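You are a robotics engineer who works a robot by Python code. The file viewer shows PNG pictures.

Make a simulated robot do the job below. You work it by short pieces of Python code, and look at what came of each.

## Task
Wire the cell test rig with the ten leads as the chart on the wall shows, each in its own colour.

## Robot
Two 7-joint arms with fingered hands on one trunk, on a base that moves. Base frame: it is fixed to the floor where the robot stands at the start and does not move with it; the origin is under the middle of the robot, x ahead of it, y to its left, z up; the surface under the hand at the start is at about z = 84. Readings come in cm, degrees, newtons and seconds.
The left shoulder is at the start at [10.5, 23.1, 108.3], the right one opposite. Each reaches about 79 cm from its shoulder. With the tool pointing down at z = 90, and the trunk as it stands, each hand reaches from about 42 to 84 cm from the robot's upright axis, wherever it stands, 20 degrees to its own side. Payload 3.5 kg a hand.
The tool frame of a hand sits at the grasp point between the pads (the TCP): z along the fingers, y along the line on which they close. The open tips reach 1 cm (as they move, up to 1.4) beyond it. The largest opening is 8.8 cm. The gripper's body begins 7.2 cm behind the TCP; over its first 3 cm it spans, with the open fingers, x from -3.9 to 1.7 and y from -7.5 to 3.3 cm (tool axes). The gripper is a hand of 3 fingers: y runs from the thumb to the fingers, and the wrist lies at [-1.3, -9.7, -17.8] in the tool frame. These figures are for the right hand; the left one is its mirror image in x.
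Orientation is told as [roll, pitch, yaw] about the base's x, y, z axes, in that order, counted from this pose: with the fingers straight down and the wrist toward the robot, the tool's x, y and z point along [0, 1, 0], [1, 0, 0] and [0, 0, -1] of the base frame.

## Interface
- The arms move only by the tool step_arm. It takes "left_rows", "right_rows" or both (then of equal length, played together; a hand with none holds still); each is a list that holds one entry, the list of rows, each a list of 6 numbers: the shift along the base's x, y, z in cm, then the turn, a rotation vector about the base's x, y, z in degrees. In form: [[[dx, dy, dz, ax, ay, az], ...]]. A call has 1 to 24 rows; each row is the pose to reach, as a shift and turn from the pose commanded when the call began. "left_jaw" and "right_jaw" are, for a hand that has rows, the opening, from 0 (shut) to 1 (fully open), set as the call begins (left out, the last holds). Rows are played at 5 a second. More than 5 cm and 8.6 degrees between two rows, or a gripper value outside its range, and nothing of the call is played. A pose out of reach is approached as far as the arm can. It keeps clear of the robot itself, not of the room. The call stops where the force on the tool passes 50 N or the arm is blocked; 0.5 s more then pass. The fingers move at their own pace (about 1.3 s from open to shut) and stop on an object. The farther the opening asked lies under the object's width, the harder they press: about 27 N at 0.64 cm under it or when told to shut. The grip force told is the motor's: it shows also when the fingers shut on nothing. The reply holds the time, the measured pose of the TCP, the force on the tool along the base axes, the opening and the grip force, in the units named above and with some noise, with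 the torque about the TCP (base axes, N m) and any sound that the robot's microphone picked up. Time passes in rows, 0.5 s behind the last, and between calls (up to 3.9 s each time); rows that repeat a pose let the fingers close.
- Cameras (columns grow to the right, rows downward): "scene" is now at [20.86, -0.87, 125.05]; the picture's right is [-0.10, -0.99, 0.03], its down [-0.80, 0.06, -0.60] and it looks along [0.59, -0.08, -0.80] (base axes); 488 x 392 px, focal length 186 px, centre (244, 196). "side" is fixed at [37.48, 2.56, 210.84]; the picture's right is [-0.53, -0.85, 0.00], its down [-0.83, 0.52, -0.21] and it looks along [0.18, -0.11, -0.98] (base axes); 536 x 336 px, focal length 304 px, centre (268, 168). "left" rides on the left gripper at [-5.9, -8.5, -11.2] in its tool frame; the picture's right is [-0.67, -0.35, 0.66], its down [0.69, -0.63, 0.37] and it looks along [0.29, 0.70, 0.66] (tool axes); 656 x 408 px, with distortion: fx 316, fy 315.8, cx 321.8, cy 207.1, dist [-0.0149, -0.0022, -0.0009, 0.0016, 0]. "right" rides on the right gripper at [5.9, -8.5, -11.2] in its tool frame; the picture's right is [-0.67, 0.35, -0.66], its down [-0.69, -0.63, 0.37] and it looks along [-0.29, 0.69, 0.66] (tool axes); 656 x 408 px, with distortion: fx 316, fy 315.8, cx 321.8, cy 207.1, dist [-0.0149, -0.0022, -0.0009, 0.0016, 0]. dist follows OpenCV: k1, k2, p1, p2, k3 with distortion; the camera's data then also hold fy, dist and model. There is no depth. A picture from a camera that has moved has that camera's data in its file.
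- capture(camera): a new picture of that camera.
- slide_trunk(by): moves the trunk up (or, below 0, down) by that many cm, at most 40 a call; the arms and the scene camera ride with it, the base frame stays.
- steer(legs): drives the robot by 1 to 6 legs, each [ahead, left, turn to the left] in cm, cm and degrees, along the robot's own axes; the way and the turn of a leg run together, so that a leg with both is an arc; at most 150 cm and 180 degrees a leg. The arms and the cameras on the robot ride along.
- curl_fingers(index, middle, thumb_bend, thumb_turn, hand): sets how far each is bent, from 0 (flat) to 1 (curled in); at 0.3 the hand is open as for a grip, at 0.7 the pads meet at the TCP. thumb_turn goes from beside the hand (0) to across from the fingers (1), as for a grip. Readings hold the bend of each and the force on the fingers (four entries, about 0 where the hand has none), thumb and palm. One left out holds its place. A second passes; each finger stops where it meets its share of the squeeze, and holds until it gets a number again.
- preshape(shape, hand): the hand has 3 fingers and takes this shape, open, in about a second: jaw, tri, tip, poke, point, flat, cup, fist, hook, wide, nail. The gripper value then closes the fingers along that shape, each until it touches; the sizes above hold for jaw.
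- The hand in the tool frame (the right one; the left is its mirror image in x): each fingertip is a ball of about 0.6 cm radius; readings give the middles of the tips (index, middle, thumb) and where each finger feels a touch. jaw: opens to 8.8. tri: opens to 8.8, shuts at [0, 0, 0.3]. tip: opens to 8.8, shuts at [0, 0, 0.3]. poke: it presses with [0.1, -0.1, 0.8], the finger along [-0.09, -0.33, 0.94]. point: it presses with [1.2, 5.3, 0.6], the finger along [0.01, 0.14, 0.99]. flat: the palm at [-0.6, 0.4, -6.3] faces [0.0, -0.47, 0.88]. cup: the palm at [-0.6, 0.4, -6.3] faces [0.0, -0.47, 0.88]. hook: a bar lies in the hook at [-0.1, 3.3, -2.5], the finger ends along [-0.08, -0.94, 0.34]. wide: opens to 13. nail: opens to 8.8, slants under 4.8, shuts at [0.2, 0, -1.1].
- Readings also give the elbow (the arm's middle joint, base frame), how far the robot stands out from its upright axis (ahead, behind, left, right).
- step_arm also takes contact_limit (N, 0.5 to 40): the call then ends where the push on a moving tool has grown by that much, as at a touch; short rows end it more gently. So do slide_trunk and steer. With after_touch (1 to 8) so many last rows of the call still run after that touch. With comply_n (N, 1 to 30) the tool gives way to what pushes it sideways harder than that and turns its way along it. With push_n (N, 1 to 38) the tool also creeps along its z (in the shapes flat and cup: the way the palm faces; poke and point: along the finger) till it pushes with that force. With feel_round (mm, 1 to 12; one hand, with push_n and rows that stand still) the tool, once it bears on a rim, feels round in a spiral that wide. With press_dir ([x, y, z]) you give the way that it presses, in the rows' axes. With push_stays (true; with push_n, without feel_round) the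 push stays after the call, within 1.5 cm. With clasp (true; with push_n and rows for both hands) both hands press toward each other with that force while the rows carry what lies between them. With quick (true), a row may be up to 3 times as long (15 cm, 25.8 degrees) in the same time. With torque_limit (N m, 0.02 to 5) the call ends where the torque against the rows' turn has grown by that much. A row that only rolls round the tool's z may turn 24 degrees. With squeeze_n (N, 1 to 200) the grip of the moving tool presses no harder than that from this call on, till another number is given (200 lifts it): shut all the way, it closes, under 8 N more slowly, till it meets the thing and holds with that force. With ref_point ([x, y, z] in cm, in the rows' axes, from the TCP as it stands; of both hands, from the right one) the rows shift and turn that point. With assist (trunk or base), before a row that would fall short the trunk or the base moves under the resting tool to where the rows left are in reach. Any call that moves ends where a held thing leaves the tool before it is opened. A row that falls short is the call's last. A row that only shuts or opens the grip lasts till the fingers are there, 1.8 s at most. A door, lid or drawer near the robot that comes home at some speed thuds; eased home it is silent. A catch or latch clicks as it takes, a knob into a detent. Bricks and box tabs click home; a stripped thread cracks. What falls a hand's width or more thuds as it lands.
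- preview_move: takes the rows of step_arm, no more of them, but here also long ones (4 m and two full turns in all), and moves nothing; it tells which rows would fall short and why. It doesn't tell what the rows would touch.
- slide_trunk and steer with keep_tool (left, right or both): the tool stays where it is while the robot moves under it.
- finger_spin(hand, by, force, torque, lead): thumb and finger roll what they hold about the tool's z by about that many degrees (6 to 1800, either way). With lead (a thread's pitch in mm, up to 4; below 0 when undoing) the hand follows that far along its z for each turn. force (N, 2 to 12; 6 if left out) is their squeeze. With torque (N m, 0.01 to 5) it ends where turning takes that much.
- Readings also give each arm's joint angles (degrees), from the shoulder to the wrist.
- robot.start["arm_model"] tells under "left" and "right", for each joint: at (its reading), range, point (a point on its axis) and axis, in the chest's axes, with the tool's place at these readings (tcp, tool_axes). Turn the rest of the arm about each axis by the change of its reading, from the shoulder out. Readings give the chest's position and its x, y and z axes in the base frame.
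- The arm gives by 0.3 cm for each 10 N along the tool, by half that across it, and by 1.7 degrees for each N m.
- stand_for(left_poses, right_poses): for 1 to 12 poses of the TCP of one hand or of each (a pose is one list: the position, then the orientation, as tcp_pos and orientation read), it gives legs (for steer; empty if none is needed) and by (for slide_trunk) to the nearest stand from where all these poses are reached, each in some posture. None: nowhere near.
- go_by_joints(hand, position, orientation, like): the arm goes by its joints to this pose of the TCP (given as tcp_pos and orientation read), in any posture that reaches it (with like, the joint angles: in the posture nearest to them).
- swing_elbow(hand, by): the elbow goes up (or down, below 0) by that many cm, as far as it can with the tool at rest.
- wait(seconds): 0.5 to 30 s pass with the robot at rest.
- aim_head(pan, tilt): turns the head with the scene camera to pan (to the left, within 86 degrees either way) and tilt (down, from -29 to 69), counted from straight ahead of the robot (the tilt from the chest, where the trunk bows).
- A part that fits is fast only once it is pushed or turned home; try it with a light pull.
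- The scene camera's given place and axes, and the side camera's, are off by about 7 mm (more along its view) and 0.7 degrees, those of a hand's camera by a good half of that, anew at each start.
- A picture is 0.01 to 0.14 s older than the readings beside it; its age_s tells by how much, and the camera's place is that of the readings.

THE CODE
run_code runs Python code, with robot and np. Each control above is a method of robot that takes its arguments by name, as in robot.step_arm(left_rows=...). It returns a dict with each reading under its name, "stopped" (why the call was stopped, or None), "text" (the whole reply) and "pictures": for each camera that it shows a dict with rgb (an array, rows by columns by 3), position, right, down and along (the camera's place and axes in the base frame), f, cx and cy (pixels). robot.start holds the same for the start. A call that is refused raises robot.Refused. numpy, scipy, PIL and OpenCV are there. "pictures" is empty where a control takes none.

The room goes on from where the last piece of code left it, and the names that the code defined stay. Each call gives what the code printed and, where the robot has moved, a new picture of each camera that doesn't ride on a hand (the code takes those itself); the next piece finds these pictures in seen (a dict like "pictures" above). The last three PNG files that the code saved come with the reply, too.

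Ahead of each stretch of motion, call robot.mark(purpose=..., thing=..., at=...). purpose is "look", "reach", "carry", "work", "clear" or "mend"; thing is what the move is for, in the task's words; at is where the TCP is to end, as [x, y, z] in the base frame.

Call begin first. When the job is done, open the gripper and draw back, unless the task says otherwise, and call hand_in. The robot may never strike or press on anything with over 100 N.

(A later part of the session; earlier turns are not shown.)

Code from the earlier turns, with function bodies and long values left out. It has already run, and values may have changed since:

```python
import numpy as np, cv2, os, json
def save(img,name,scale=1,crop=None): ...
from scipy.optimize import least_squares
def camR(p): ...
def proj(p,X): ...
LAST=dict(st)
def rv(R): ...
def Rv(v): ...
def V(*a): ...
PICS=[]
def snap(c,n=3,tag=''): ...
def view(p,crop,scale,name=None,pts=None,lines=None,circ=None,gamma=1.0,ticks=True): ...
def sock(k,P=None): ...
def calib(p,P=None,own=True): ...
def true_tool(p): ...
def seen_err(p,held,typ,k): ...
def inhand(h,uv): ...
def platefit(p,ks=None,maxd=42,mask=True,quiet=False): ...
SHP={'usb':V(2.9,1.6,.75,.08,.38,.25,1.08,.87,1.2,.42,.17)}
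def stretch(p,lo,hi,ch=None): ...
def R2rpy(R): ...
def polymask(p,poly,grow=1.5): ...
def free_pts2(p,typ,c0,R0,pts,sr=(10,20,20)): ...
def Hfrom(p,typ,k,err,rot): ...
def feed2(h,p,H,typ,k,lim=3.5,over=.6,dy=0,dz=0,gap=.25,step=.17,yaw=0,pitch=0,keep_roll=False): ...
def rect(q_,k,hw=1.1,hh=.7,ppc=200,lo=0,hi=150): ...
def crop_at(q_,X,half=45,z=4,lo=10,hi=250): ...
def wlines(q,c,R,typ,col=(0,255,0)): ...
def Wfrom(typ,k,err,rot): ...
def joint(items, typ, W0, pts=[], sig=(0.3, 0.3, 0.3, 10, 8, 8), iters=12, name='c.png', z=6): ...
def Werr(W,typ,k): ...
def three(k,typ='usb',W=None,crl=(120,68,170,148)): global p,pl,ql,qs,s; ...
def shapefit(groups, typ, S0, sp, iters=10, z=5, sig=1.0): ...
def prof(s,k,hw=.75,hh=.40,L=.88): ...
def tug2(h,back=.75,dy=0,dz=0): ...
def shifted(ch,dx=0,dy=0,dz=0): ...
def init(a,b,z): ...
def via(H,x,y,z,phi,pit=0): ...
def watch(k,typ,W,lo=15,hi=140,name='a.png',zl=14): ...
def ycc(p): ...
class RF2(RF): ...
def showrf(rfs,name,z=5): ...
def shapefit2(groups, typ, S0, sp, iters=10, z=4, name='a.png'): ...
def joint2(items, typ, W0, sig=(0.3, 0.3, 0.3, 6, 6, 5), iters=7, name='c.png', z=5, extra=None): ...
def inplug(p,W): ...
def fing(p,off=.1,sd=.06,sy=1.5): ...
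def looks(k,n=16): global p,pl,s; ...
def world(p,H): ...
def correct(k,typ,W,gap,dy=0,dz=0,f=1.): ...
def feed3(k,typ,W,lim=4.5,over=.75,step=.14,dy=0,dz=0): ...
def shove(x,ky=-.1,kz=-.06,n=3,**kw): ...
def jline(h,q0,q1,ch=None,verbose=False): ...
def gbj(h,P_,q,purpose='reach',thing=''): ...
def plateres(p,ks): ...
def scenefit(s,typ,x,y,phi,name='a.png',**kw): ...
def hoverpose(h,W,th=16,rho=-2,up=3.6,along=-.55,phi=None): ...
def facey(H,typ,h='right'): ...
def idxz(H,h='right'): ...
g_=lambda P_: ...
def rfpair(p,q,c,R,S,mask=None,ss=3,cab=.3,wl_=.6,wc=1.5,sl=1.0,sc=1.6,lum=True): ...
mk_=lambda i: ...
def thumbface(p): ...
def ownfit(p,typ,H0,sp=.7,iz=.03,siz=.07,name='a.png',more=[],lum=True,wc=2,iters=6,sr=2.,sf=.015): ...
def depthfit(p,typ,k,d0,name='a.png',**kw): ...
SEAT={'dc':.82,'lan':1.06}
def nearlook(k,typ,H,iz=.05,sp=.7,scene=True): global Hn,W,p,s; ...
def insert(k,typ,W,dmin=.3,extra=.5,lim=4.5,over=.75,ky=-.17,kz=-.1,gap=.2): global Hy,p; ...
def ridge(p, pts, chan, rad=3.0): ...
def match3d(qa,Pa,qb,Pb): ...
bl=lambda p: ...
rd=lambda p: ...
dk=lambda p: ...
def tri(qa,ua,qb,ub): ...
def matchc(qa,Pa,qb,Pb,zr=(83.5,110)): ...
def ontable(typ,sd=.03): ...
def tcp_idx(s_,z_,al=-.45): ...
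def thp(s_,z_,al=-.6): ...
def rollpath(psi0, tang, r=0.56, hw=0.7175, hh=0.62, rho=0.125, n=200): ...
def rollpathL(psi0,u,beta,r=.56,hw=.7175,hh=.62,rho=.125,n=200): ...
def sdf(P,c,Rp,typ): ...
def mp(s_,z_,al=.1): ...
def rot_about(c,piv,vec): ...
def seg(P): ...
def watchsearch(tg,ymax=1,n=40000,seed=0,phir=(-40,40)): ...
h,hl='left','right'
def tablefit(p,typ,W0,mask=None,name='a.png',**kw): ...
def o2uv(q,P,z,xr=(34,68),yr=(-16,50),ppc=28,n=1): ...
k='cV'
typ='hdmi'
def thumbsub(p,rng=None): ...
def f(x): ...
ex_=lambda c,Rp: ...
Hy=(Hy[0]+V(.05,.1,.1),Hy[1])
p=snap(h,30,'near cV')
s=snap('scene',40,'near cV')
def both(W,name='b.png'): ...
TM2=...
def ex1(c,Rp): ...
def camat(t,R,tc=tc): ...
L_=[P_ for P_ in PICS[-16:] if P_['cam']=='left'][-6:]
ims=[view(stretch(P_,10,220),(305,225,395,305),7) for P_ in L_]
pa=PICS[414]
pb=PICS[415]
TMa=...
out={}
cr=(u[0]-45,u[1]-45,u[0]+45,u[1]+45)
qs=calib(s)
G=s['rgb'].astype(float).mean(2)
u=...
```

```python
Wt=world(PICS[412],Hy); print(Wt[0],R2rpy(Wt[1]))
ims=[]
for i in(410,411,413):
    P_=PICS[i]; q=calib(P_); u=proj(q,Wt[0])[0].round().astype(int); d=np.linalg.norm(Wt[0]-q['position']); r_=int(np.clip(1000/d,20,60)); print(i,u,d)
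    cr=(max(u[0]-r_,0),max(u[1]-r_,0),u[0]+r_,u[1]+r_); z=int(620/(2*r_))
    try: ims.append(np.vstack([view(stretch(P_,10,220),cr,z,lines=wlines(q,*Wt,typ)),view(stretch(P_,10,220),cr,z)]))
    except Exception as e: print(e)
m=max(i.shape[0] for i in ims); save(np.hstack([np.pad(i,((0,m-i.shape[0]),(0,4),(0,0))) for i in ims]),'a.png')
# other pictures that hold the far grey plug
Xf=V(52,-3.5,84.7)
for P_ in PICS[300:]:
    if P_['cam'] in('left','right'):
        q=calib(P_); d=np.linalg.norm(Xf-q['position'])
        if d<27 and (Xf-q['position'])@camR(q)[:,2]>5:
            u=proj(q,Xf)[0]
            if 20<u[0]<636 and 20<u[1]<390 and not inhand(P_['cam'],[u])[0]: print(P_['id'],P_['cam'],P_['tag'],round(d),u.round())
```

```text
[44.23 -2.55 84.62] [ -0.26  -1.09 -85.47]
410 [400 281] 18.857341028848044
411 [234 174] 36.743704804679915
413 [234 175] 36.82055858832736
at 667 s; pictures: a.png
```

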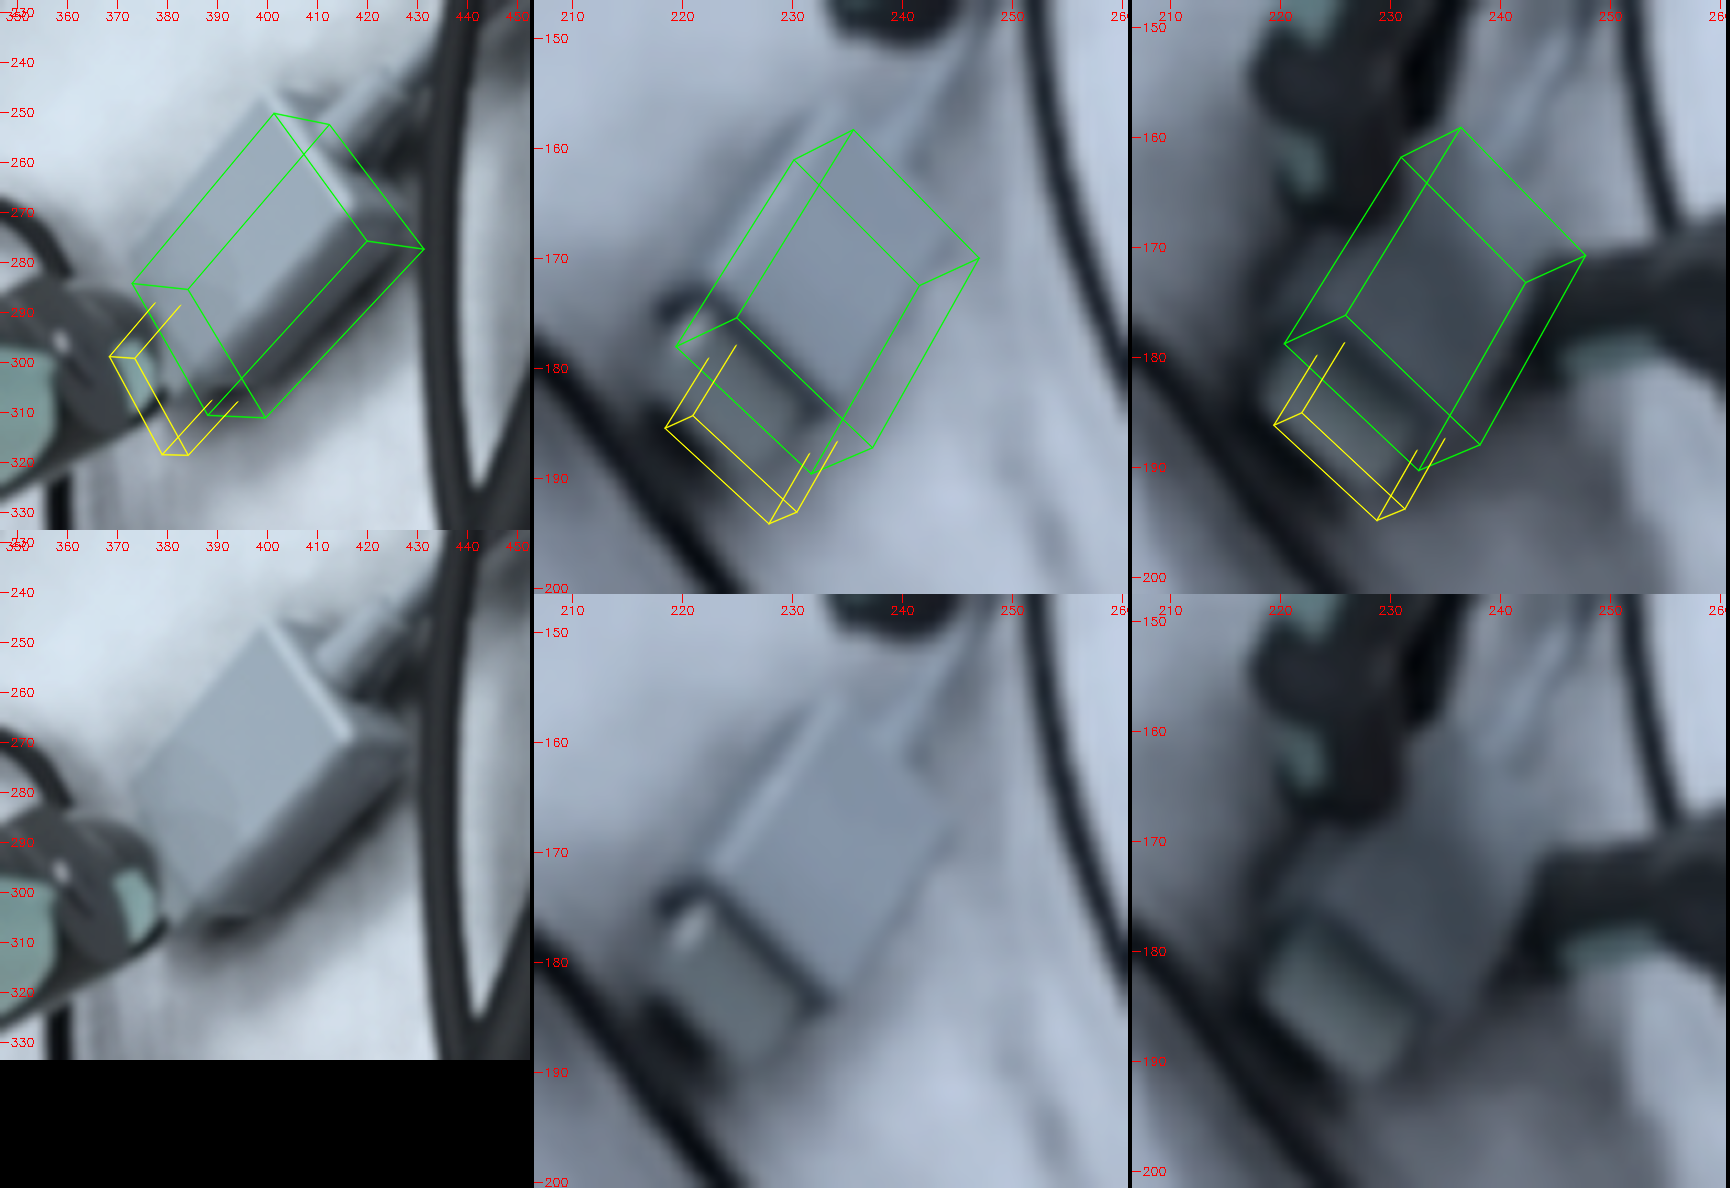

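```python
SEAT['hdmi']=.85
Hx=out[417]; W=world(p,Hx); W=(W[0],Rv([.9,0,0])@W[1]); print(Werr(W,typ,k))
s0=s
Hy=correct(k,typ,W,.25)
p=snap(h,20,'near '+k); platefit(p); s=snap('scene',30,'near '+k); platefit(s,maxd=90,mask=False,quiet=True)
print('rigid',seen_err(p,Hy,typ,k),LAST['left_wrist_force'])
def holepix(s,k_):
    qs=calib(s); G=s['rgb'].astype(float).mean(2); u=proj(qs,sock(k_))[0]; i,j=int(round(u[1])),int(round(u[0])); print(k_,u,'rows from',i-3,'cols from',j-6); print(G[i-3:i+11,j-6:j+7].round().astype(int))
holepix(s,k); W=world(p,Hy); both(W)
```

```text
(array([-0.45,  0.3 ,  0.  ]), array([-4.22,  0.24, -0.27]))
tips in plug [[-1.29, -1.46, 0.0], [0.12, -1.48, 0.32], [-0.7, 1.32, 0.25]]
true-reading [ 0.05  0.03 -0.01] rot [ 0.05 -0.04 -0.06] {'monV': (9, 0.05), 'mon12': (18, 0.49), 'anU': (18, 0.42), 'cA': (8, 0.04), 'cV': (1, 0.13), 'cL': (5, 0.69), 'p12': (16, 0.16), 'p19': (13, 0.21)}
rigid (array([-0.27, -0.07, -0.12]), array([-0.04,  0.28,  0.14])) [-0.1, 0.6, -0.9]
cV [248.85 193.26] rows from 190 cols from 243
[[146 123  95  60  32  46  71 110 148 159 161 161 161]
 [134 119  92  67  63  66  64  70  81 104 135 148 150]
 [127 116  80  63  63  65  69  64  56  66  70  71  79]
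 [123  99  70  57  36  31  33  34  45  66  56  29  25]
 [ 60  59  73  61  50  46  42  42  50  64  60  31  19]
 [ 32  31  55  69  70  69  68  66  65  62  54  30  24]
 [ 38  27  44  69  79  77  76  76  76  67  53  39  38]
 [ 41  27  35  71  81  79  76  77  76  58  45  43  55]
 [ 41  27  29  58  80  82  79  81  78  50  46  48  55]
 [ 48  39  27  43  79  80  79  81  78  45  37  44  56]
 [ 75  40  28  54  80  83  80  81  80  47  45  55  53]
 [105  55  49 103  99  98  98  97  91  55  45  53  49]
 [100  76  79 109  94  97 113  90  89  50  41  53  48]
 [ 98  99 102 102  89 101 113  87  91  58  57  79  69]]
at 668 s; pictures: scene, side, b.png
```

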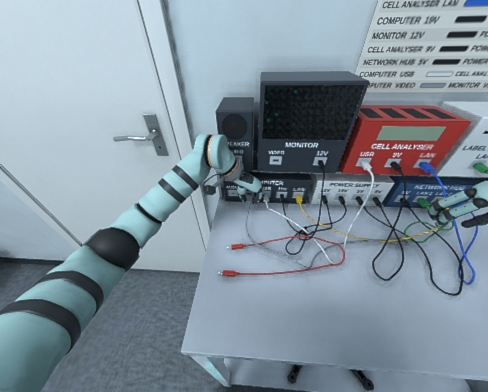

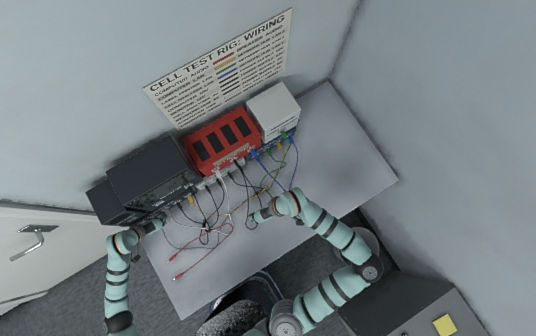

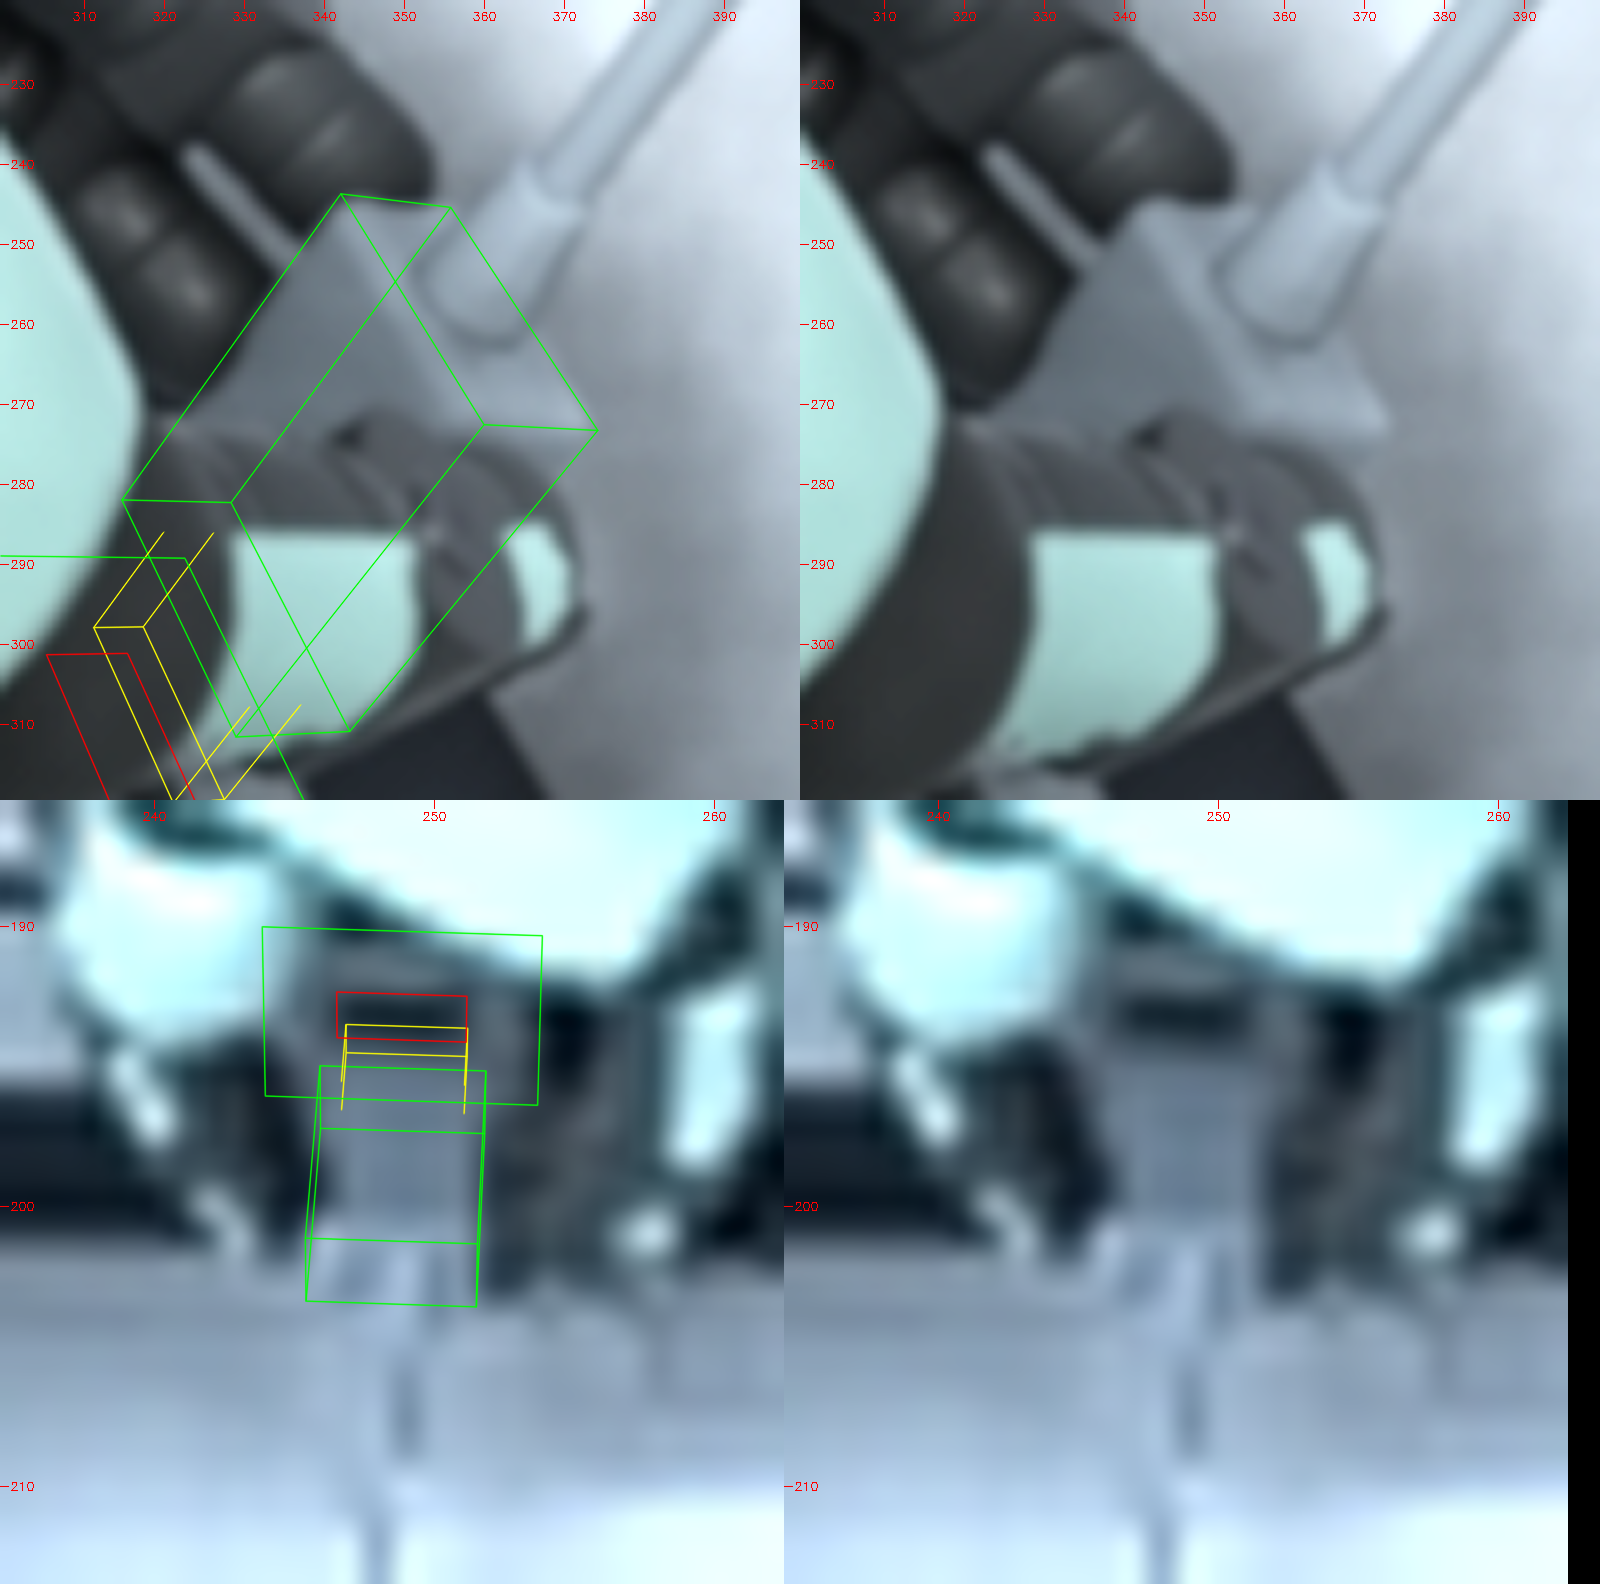

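```python
def gfit(p,H,dv=0,name='a.png',sy=.01):
    t_,R_=true_tool(p); W0=world(p,H)
    def ex2(c,Rp): Hh=(R_.T@(c-t_),R_.T@Rp); return np.array([(Hh[0][1]-H[0][1])/sy])
    m_=polymask(p,[(a,b+dv) for a,b in TM2],2)|polymask(p,[(316,258),(330,258),(332,261),(326,272),(316,272)],1.5)
    Wx=joint2([(p,m_,dict(sl=1.0))],typ,W0,sig=(.3,.3,.3,4,3,3),extra=ex2,name=name,iters=6,z=5); print(Werr(Wx,typ,k)); return Wx
W=gfit(p,(Hy[0]+V(0,-.02,0),Hy[1]),.5)
e,w=Werr(W,typ,k)
if abs(e[1:]).max()<.22 and abs(w).max()<2.5:
    Hy=correct(k,typ,W,.22,f=.6); p=snap(h,20,'near '+k); platefit(p,quiet=True); W=world(p,Hy); e0,w0=Werr(W,typ,k); print('before feed',e0,w0)
    s=snap('scene',30,'near '+k); platefit(s,maxd=90,mask=False,quiet=True); holepix(s,k); both(W)
```

```text
change [-0.03 -0.   -0.01 -1.77  2.53 -1.29] +- [0.01 0.01 0.02 0.67 0.67 0.44] tip sd [0.02 0.04] rms [2.9]
(array([-0.3 , -0.11, -0.24]), array([-1.82,  2.8 , -1.15]))
at 668 s; pictures: a.png
```

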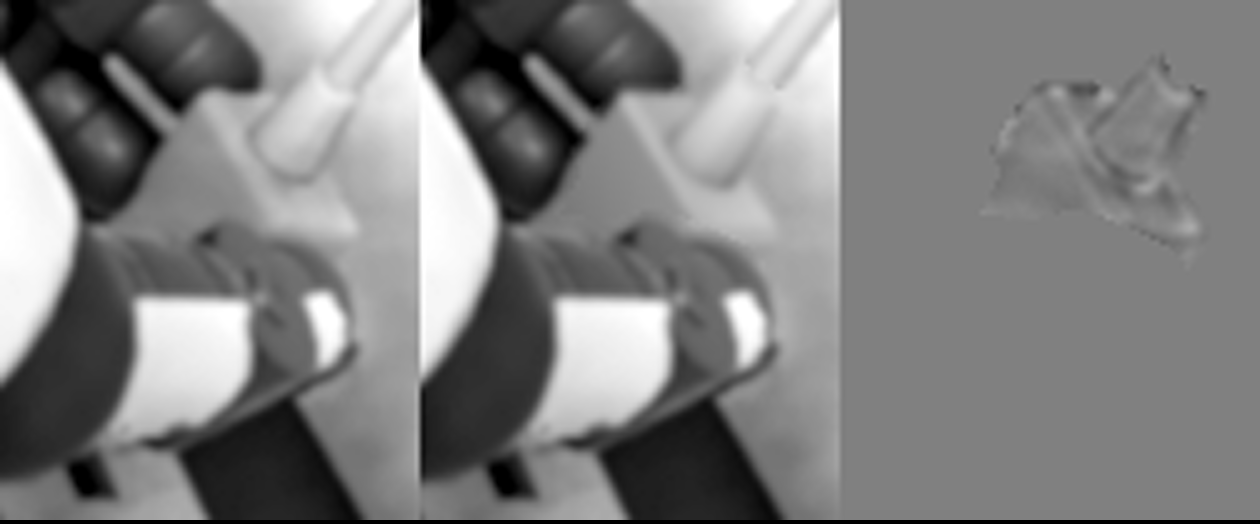

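```python
from scipy.ndimage import map_coordinates, gaussian_filter
def lshift(A,B,c,r=5):
    a=gaussian_filter(A['rgb'].astype(float).mean(2),.6); b=gaussian_filter(B['rgb'].astype(float).mean(2),.6)
    yy,xx=np.mgrid[-r:r+1,-r:r+1]; w=np.exp(-(xx**2+yy**2)/(2*(r*.6)**2)).ravel()**.5
    ta=map_coordinates(a,[yy+c[1],xx+c[0]],order=3).ravel()
    def f(d):
        tb=map_coordinates(b,[yy+c[1]+d[1],xx+c[0]+d[0]],order=3).ravel(); M=np.c_[tb,np.ones_like(tb),xx.ravel(),yy.ravel()]*w[:,None]
        return np.r_[M@np.linalg.lstsq(M,ta*w,rcond=None)[0]-ta*w,.5*d]
    return least_squares(f,[0.,0.],diff_step=None,x_scale=1).x.round(2)
F={'far corner':(343,246),'relief end':(368,243),'relief base':(356,258),'relief base2':(363,261),'near corner':(371,272),'rear edge':(352,263),'thumb':(340,287),'thumb2':(366,287),'index':(352,238),'middle':(323,254),'far edge':(336,252),'cable':(382,226)}
for n_,c_ in F.items(): print(n_,lshift(PICS[417],p,c_),lshift(PICS[414],p,c_))
save(np.hstack([view(stretch(P_,30,200),(315,230,385,290),9) for P_ in(PICS[414],PICS[417],p)]),'a.png')
```

```text
far corner [0.06 0.07] [-1.23  1.15]
relief end [0.   0.53] [-0.27  1.2 ]
relief base [-0.15  0.84] [-0.19  1.94]
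relief base2 [-0.66  0.77] [-1.17  1.47]
near corner [-0.02  1.11] [3.85 1.39]
rear edge [-0.06  0.99] [0.16 2.03]
thumb [-0.23  0.32] [-0.    0.08]
thumb2 [-0.6   0.58] [0.23 0.22]
index [0.03 0.12] [-1.52  1.21]
middle [0.37 0.39] [ 0.47 -0.04]
far edge [-0.04 -0.01] [-0.63  0.69]
cable [ 1.54 -1.35] [0.43 2.76]
at 668 s; pictures: a.png
```

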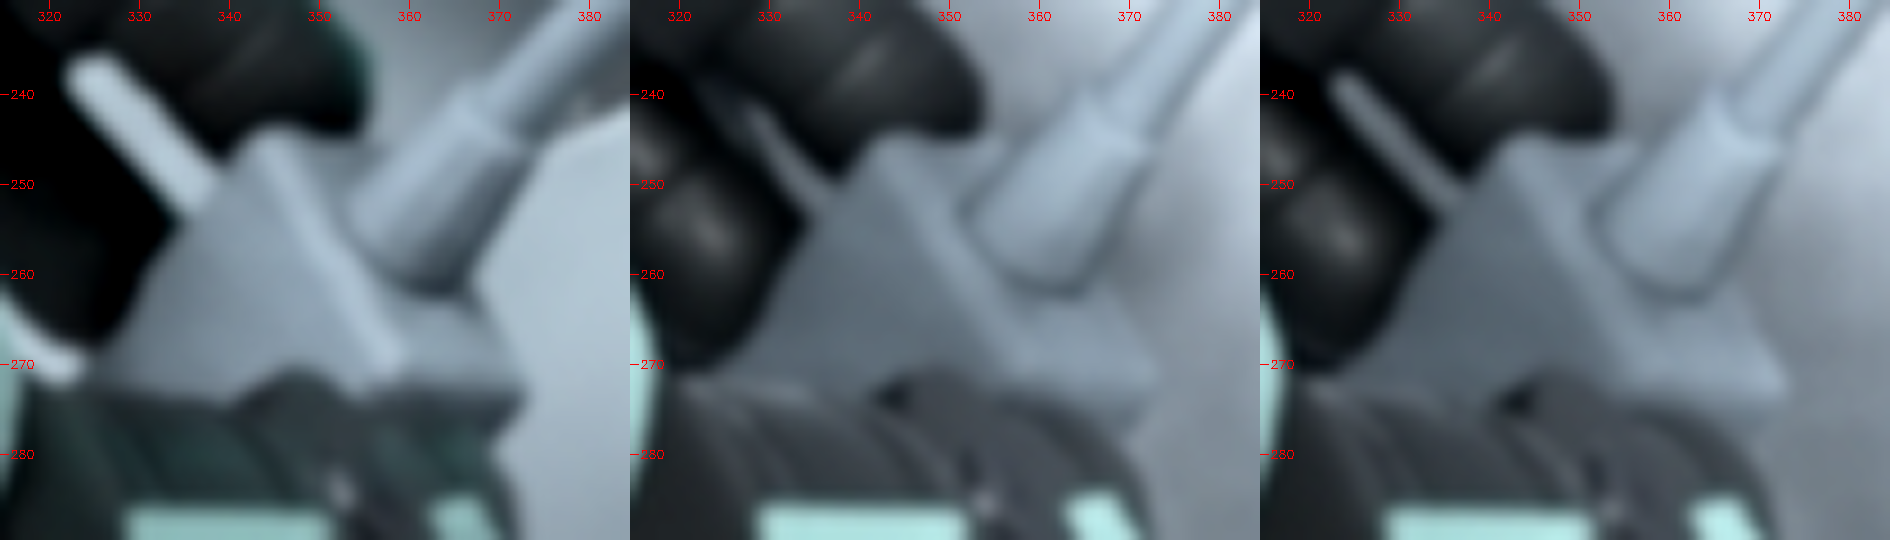

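```python
Wr=world(p,Hy); W=((W[0]+Wr[0])/2+V(0,.01,-.015),Rv(rv(W[1]@Wr[1].T)*.5)@Wr[1]); print(Werr(W,typ,k))
Hy=correct(k,typ,W,.22,f=.7); p=snap(h,20,'near '+k); platefit(p,quiet=True); W=world(p,Hy); e0,w0=Werr(W,typ,k); print('before feed',e0,w0,LAST['left_wrist_force'])
s=snap('scene',30,'near '+k); platefit(s,maxd=90,mask=False,quiet=True); holepix(s,k); both(W)
```

```text
(array([-0.28, -0.08, -0.2 ]), array([-0.93,  1.54, -0.5 ]))
tips in plug [[-1.28, -1.34, -0.1], [0.14, -1.5, 0.32], [-0.71, 1.29, 0.28]]
before feed [-0.23 -0.08  0.06] [-0.16  0.62 -0.53] [0.5, 0.0, -0.2]
cV [248.84 193.26] rows from 190 cols from 243
[[148 128 101  84  43  28  55  90 127 154 160 162 161]
 [136 122 101  70  63  63  62  64  71  85 111 140 152]
 [127 115  83  64  63  64  62  57  57  64  66  61  63]
 [100  67  67  58  38  36  36  36  46  66  67  37  18]
 [ 41  34  55  57  59  66  67  63  58  62  63  37  22]
 [ 36  29  44  68  72  70  70  71  69  65  61  36  30]
 [ 66  43  46  64  74  71  69  70  71  61  53  45  39]
 [ 43  29  36  63  76  74  73  73  73  54  52  50  47]
 [ 47  33  28  49  75  74  74  75  72  49  45  46  51]
 [ 61  42  28  36  72  74  73  75  73  48  36  45  53]
 [101  55  37  70  79  74  79  78  80  51  39  49  52]
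 [ 71  61  67 127 111  91 112 102 101  52  39  47  53]
 [ 91  98 100 123 108  82 112  73  81  47  39  45  54]
 [ 95  99 100 104 103  80 107  83  85  70  67  73  78]]
at 669 s; pictures: scene, side, b.png
```

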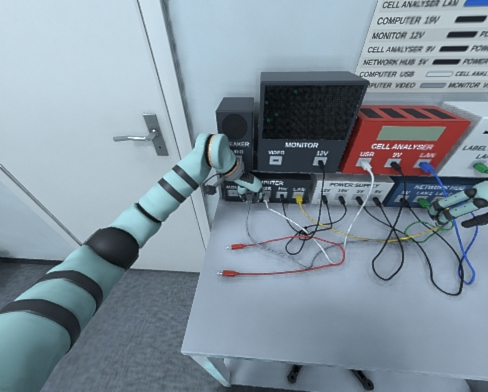

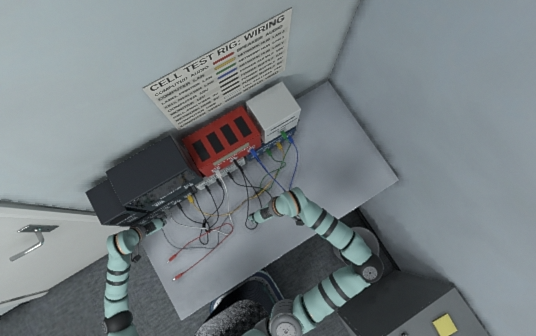

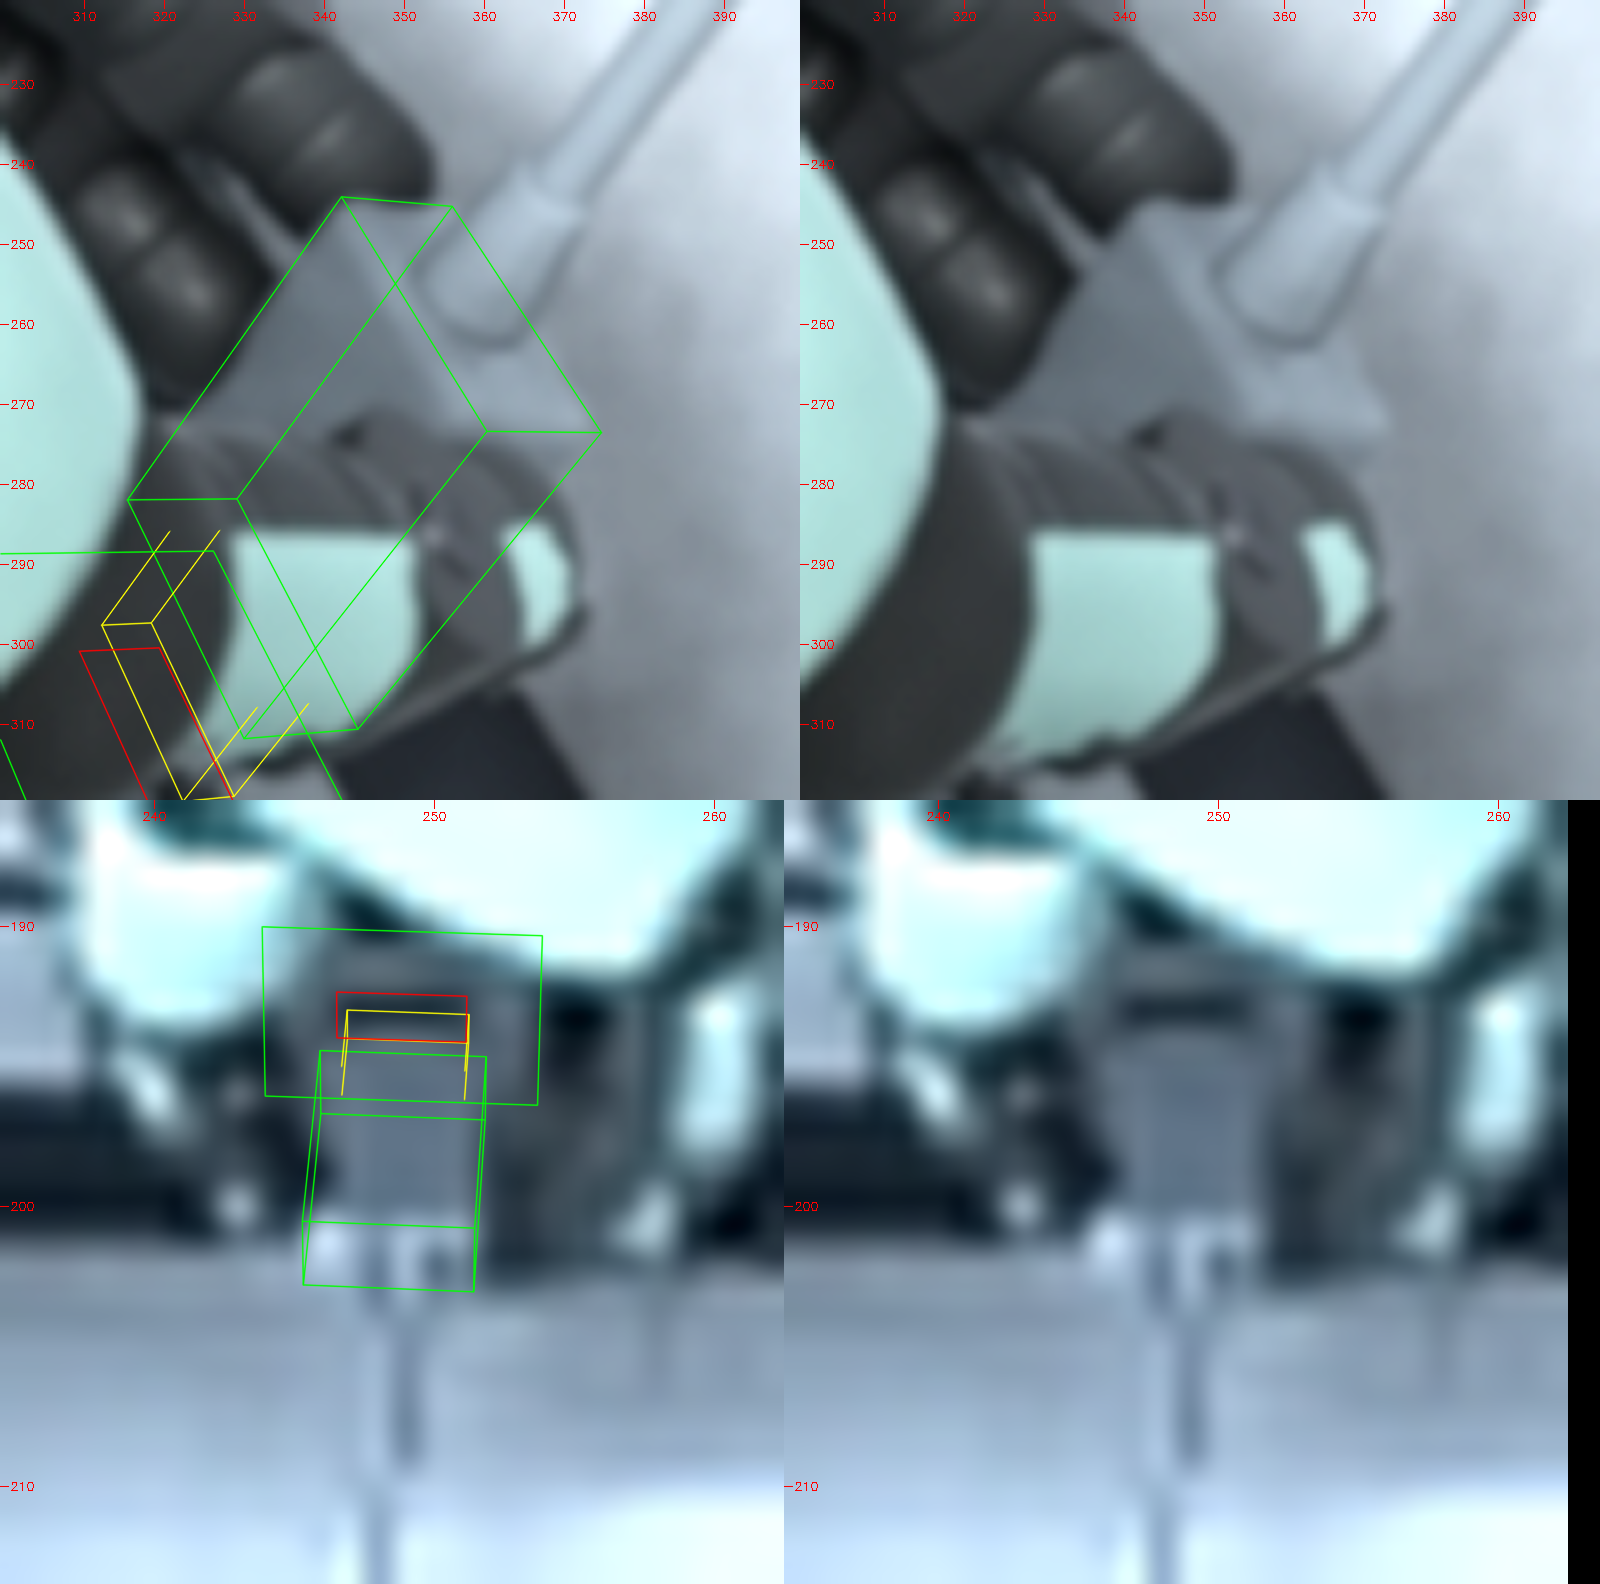

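```python
r=feed3(k,typ,W,lim=4.5,over=.75,dz=.03); p=snap(h,14,'fed '+k); platefit(p,quiet=True); e1=seen_err(p,Hy,typ,k); print('seen',e1,r['stopped'])
s=snap('scene',20,'fed '+k); platefit(s,maxd=90,mask=False,quiet=True); holepix(s,k); both(world(p,Hy))
```

```text
left tcp [63.22, 36.7, 88.48] [15.2, 3.4, -91.1] F [-1.5, 1.9, -0.9] M [-0.02, 0.0, 0.03] w 1.18 g 15.6 ff [10.5, 5.9, 0.1, 0.0, 16.9, 0.0]
   q [77.2, 25.4, -30.2, 72.0, -140.8, 97.6, 99.0] elbow [38.24, 62.11, 96.93] tips [[-0.54, 0.98, 0.37], [0.93, 1.13, 0.45], [0.05, -1.67, 0.31]]
   stopped: stopped in row 7 (left hand): the force on the tool changed by as much as was asked; the commanded pose now lies on the row's line, as far along as the tool got | clock: 670.9 | left joints allow a turn about the tool's z of: [50.0, -50.0] | stopped in row 7 (left hand): the force on the tool changed by as much as was asked; the commanded pose now lies on the row's line, as far along as the tool got
depth 0.19 moved [ 0.42  0.07 -0.12] F [-1.5, 1.9, -0.9] []
seen (array([0.31, 0.06, 0.06]), array([-0.16,  0.21, -0.54])) stopped in row 7 (left hand): the force on the tool changed by as much as was asked; the commanded pose now lies on the row's line, as far along as the tool got
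cV [248.94 193.22] rows from 190 cols from 243
[[132 120 100  49  28  27  26  41  59  79 112 143 159]
 [124  99  64  50  57  59  60  55  52  65  68  64  65]
 [ 90  55  54  49  51  54  55  56  56  74  72  38  18]
 [ 42  42  63  55  40  35  35  35  41  61  72  42  30]
 [ 37  48  54  63  61  61  65  63  62  62  68  52  39]
 [ 40  40  49  64  64  63  64  65  62  47  40  38  40]
 [ 48  37  41  61  65  66  66  67  61  44  45  40  49]
 [ 52  35  41  50  67  68  68  72  66  36  34  46  55]
 [ 66  36  34  47  67  68  69  73  70  40  37  46  49]
 [ 94  53  52  87  84  76  72  80  76  48  46  50  50]
 [ 51  47  74 124 118  92  79 108 101  54  44  51  54]
 [ 37  41  73 121 112  81  66  94  82  52  51  66  55]
 [ 90  94  98 106 101  81  69  95  92  78  82  96  80]
 [ 98 101 103 109 108  91  73  96 100  99 103  91  86]]
at 671 s; pictures: scene, side, b.png
```

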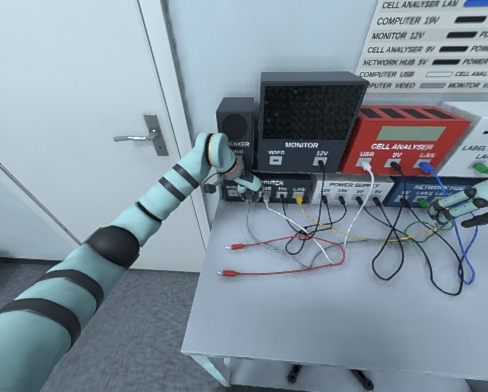

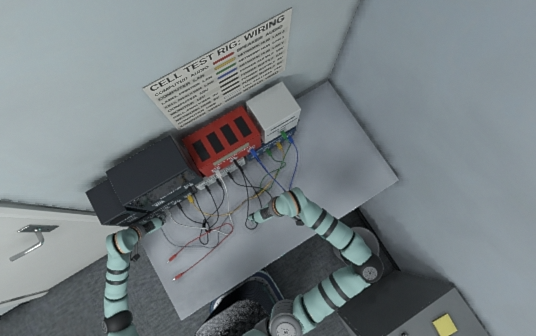

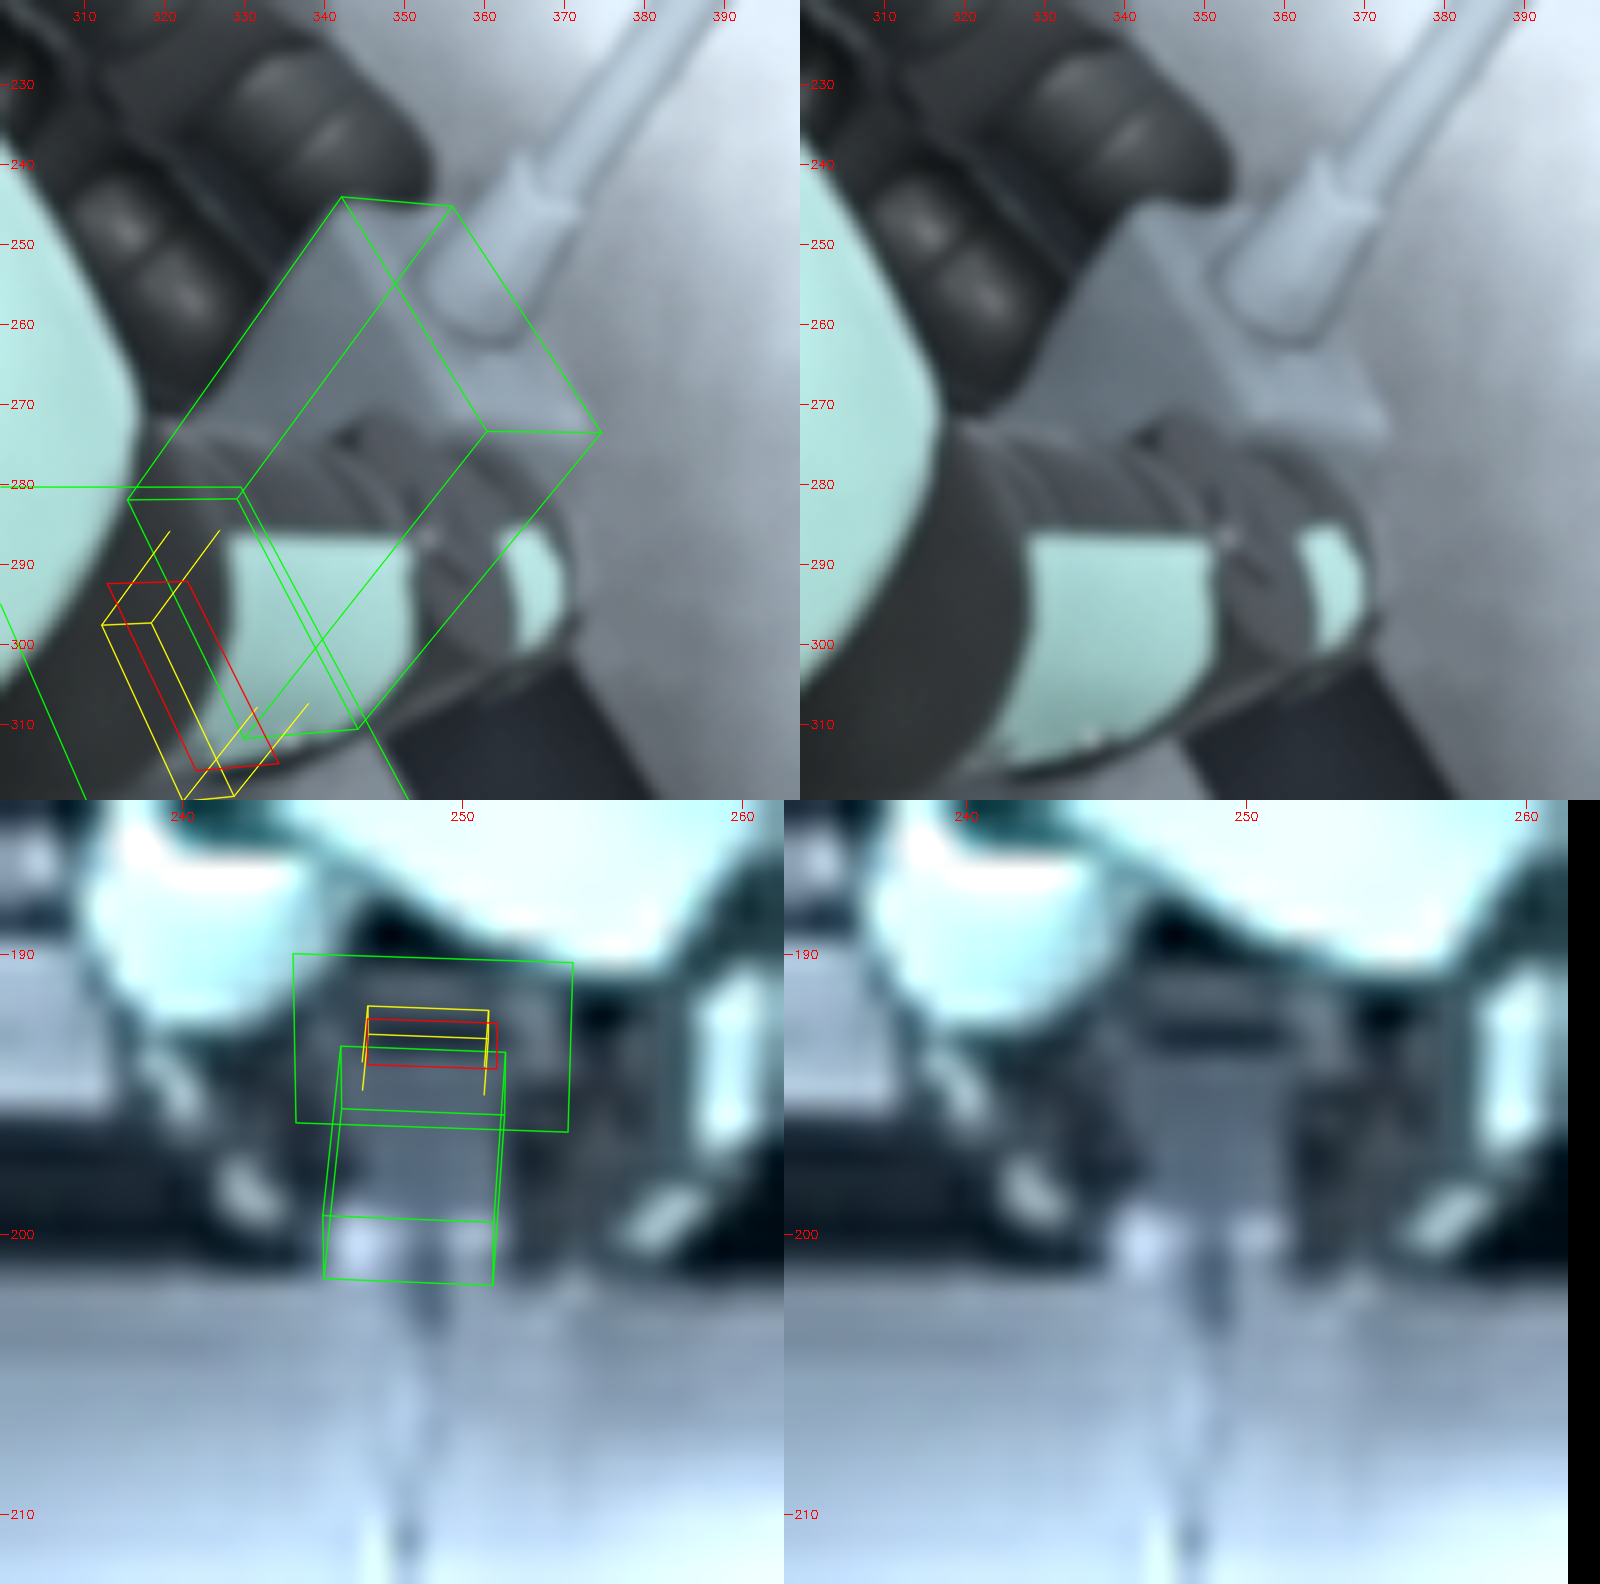

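```python
P_=PICS[411]; q=calib(P_)
Wt0=(V(44.23,-2.4,84.7),Rv([0,0,-85]))
def o3(P_,W0,ext=(-3,3.2,-1.8,1.8),zs=(.51,.215),sc=130):
    q=calib(P_); xs=np.arange(ext[0],ext[1],1/sc); ys=np.arange(ext[3],ext[2],-1/sc); XX,YY=np.meshgrid(xs,ys); o=[]
    for z in zs:
        Pw=W0[0]+np.c_[XX.ravel(),YY.ravel(),np.full(XX.size,z)]@W0[1].T; u=proj(q,Pw).astype(np.float32).reshape(*XX.shape,2)
        im=cv2.remap(stretch(P_,20,190).astype(np.uint8),u[...,0],u[...,1],cv2.INTER_CUBIC)
        for x in np.arange(np.ceil(ext[0]),ext[1],.5):
            X=int((x-ext[0])*sc); cv2.line(im,(X,0),(X,14),(255,0,0),1); cv2.putText(im,'%.1f'%x,(X-12,28),0,.4,(255,0,0)); cv2.line(im,(X,im.shape[0]//2-4),(X,im.shape[0]//2+4),(255,255,0),1)
        o.append(im)
    return np.hstack(o)
print(type(stretch(P_,20,190)))
try:
    save(np.vstack([o3(PICS[i],Wt0) for i in(411,413,410)]),'a.png')
except Exception as e: print('err',e)
print(SHP)
```

```text
<class 'dict'>
err 'dict' object has no attribute 'astype'
{'usb': array([3.  , 1.55, 0.89, 0.14, 0.4 , 0.26, 1.09, 0.88, 1.2 , 0.45, 0.23]), 'dc': array([2.86, 1.11, 1.11, 0.1 , 0.4 , 0.26, 1.  , 0.98, 0.5 , 0.5 , 0.19]), 'lan': array([2.93, 1.44, 1.24, 0.12, 0.4 , 0.25, 1.01, 1.14, 1.2 , 0.72, 0.19]), 'hdmi': array([2.94, 1.95, 1.02, 0.11, 0.4 , 0.27, 1.02, 1.  , 1.4 , 0.43, 0.17])}
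at 671 s; pictures: none, as the robot has not moved
```

```python
def o3(P_,W0,ext=(-3,3.2,-1.8,1.8),zs=(.51,.215),sc=130):
    q=calib(P_); xs=np.arange(ext[0],ext[1],1/sc); ys=np.arange(ext[3],ext[2],-1/sc); XX,YY=np.meshgrid(xs,ys); o=[]
    for z in zs:
        Pw=W0[0]+np.c_[XX.ravel(),YY.ravel(),np.full(XX.size,z)]@W0[1].T; u=proj(q,Pw).astype(np.float32).reshape(*XX.shape,2)
        im=cv2.remap(np.clip(stretch(P_,20,190)['rgb'],0,255).astype(np.uint8),u[...,0],u[...,1],cv2.INTER_CUBIC)
        for x in np.arange(np.ceil(ext[0]),ext[1],.5):
            X=int((x-ext[0])*sc); cv2.line(im,(X,0),(X,14),(255,0,0),1); cv2.putText(im,'%.1f'%x,(X-12,28),0,.4,(255,0,0)); cv2.line(im,(X,im.shape[0]//2-4),(X,im.shape[0]//2+4),(255,255,0),1)
        o.append(im)
    return np.hstack(o)
save(np.vstack([o3(PICS[i],Wt0) for i in(411,413,410)]),'a.png')
```

```text
at 671 s; pictures: a.png
```

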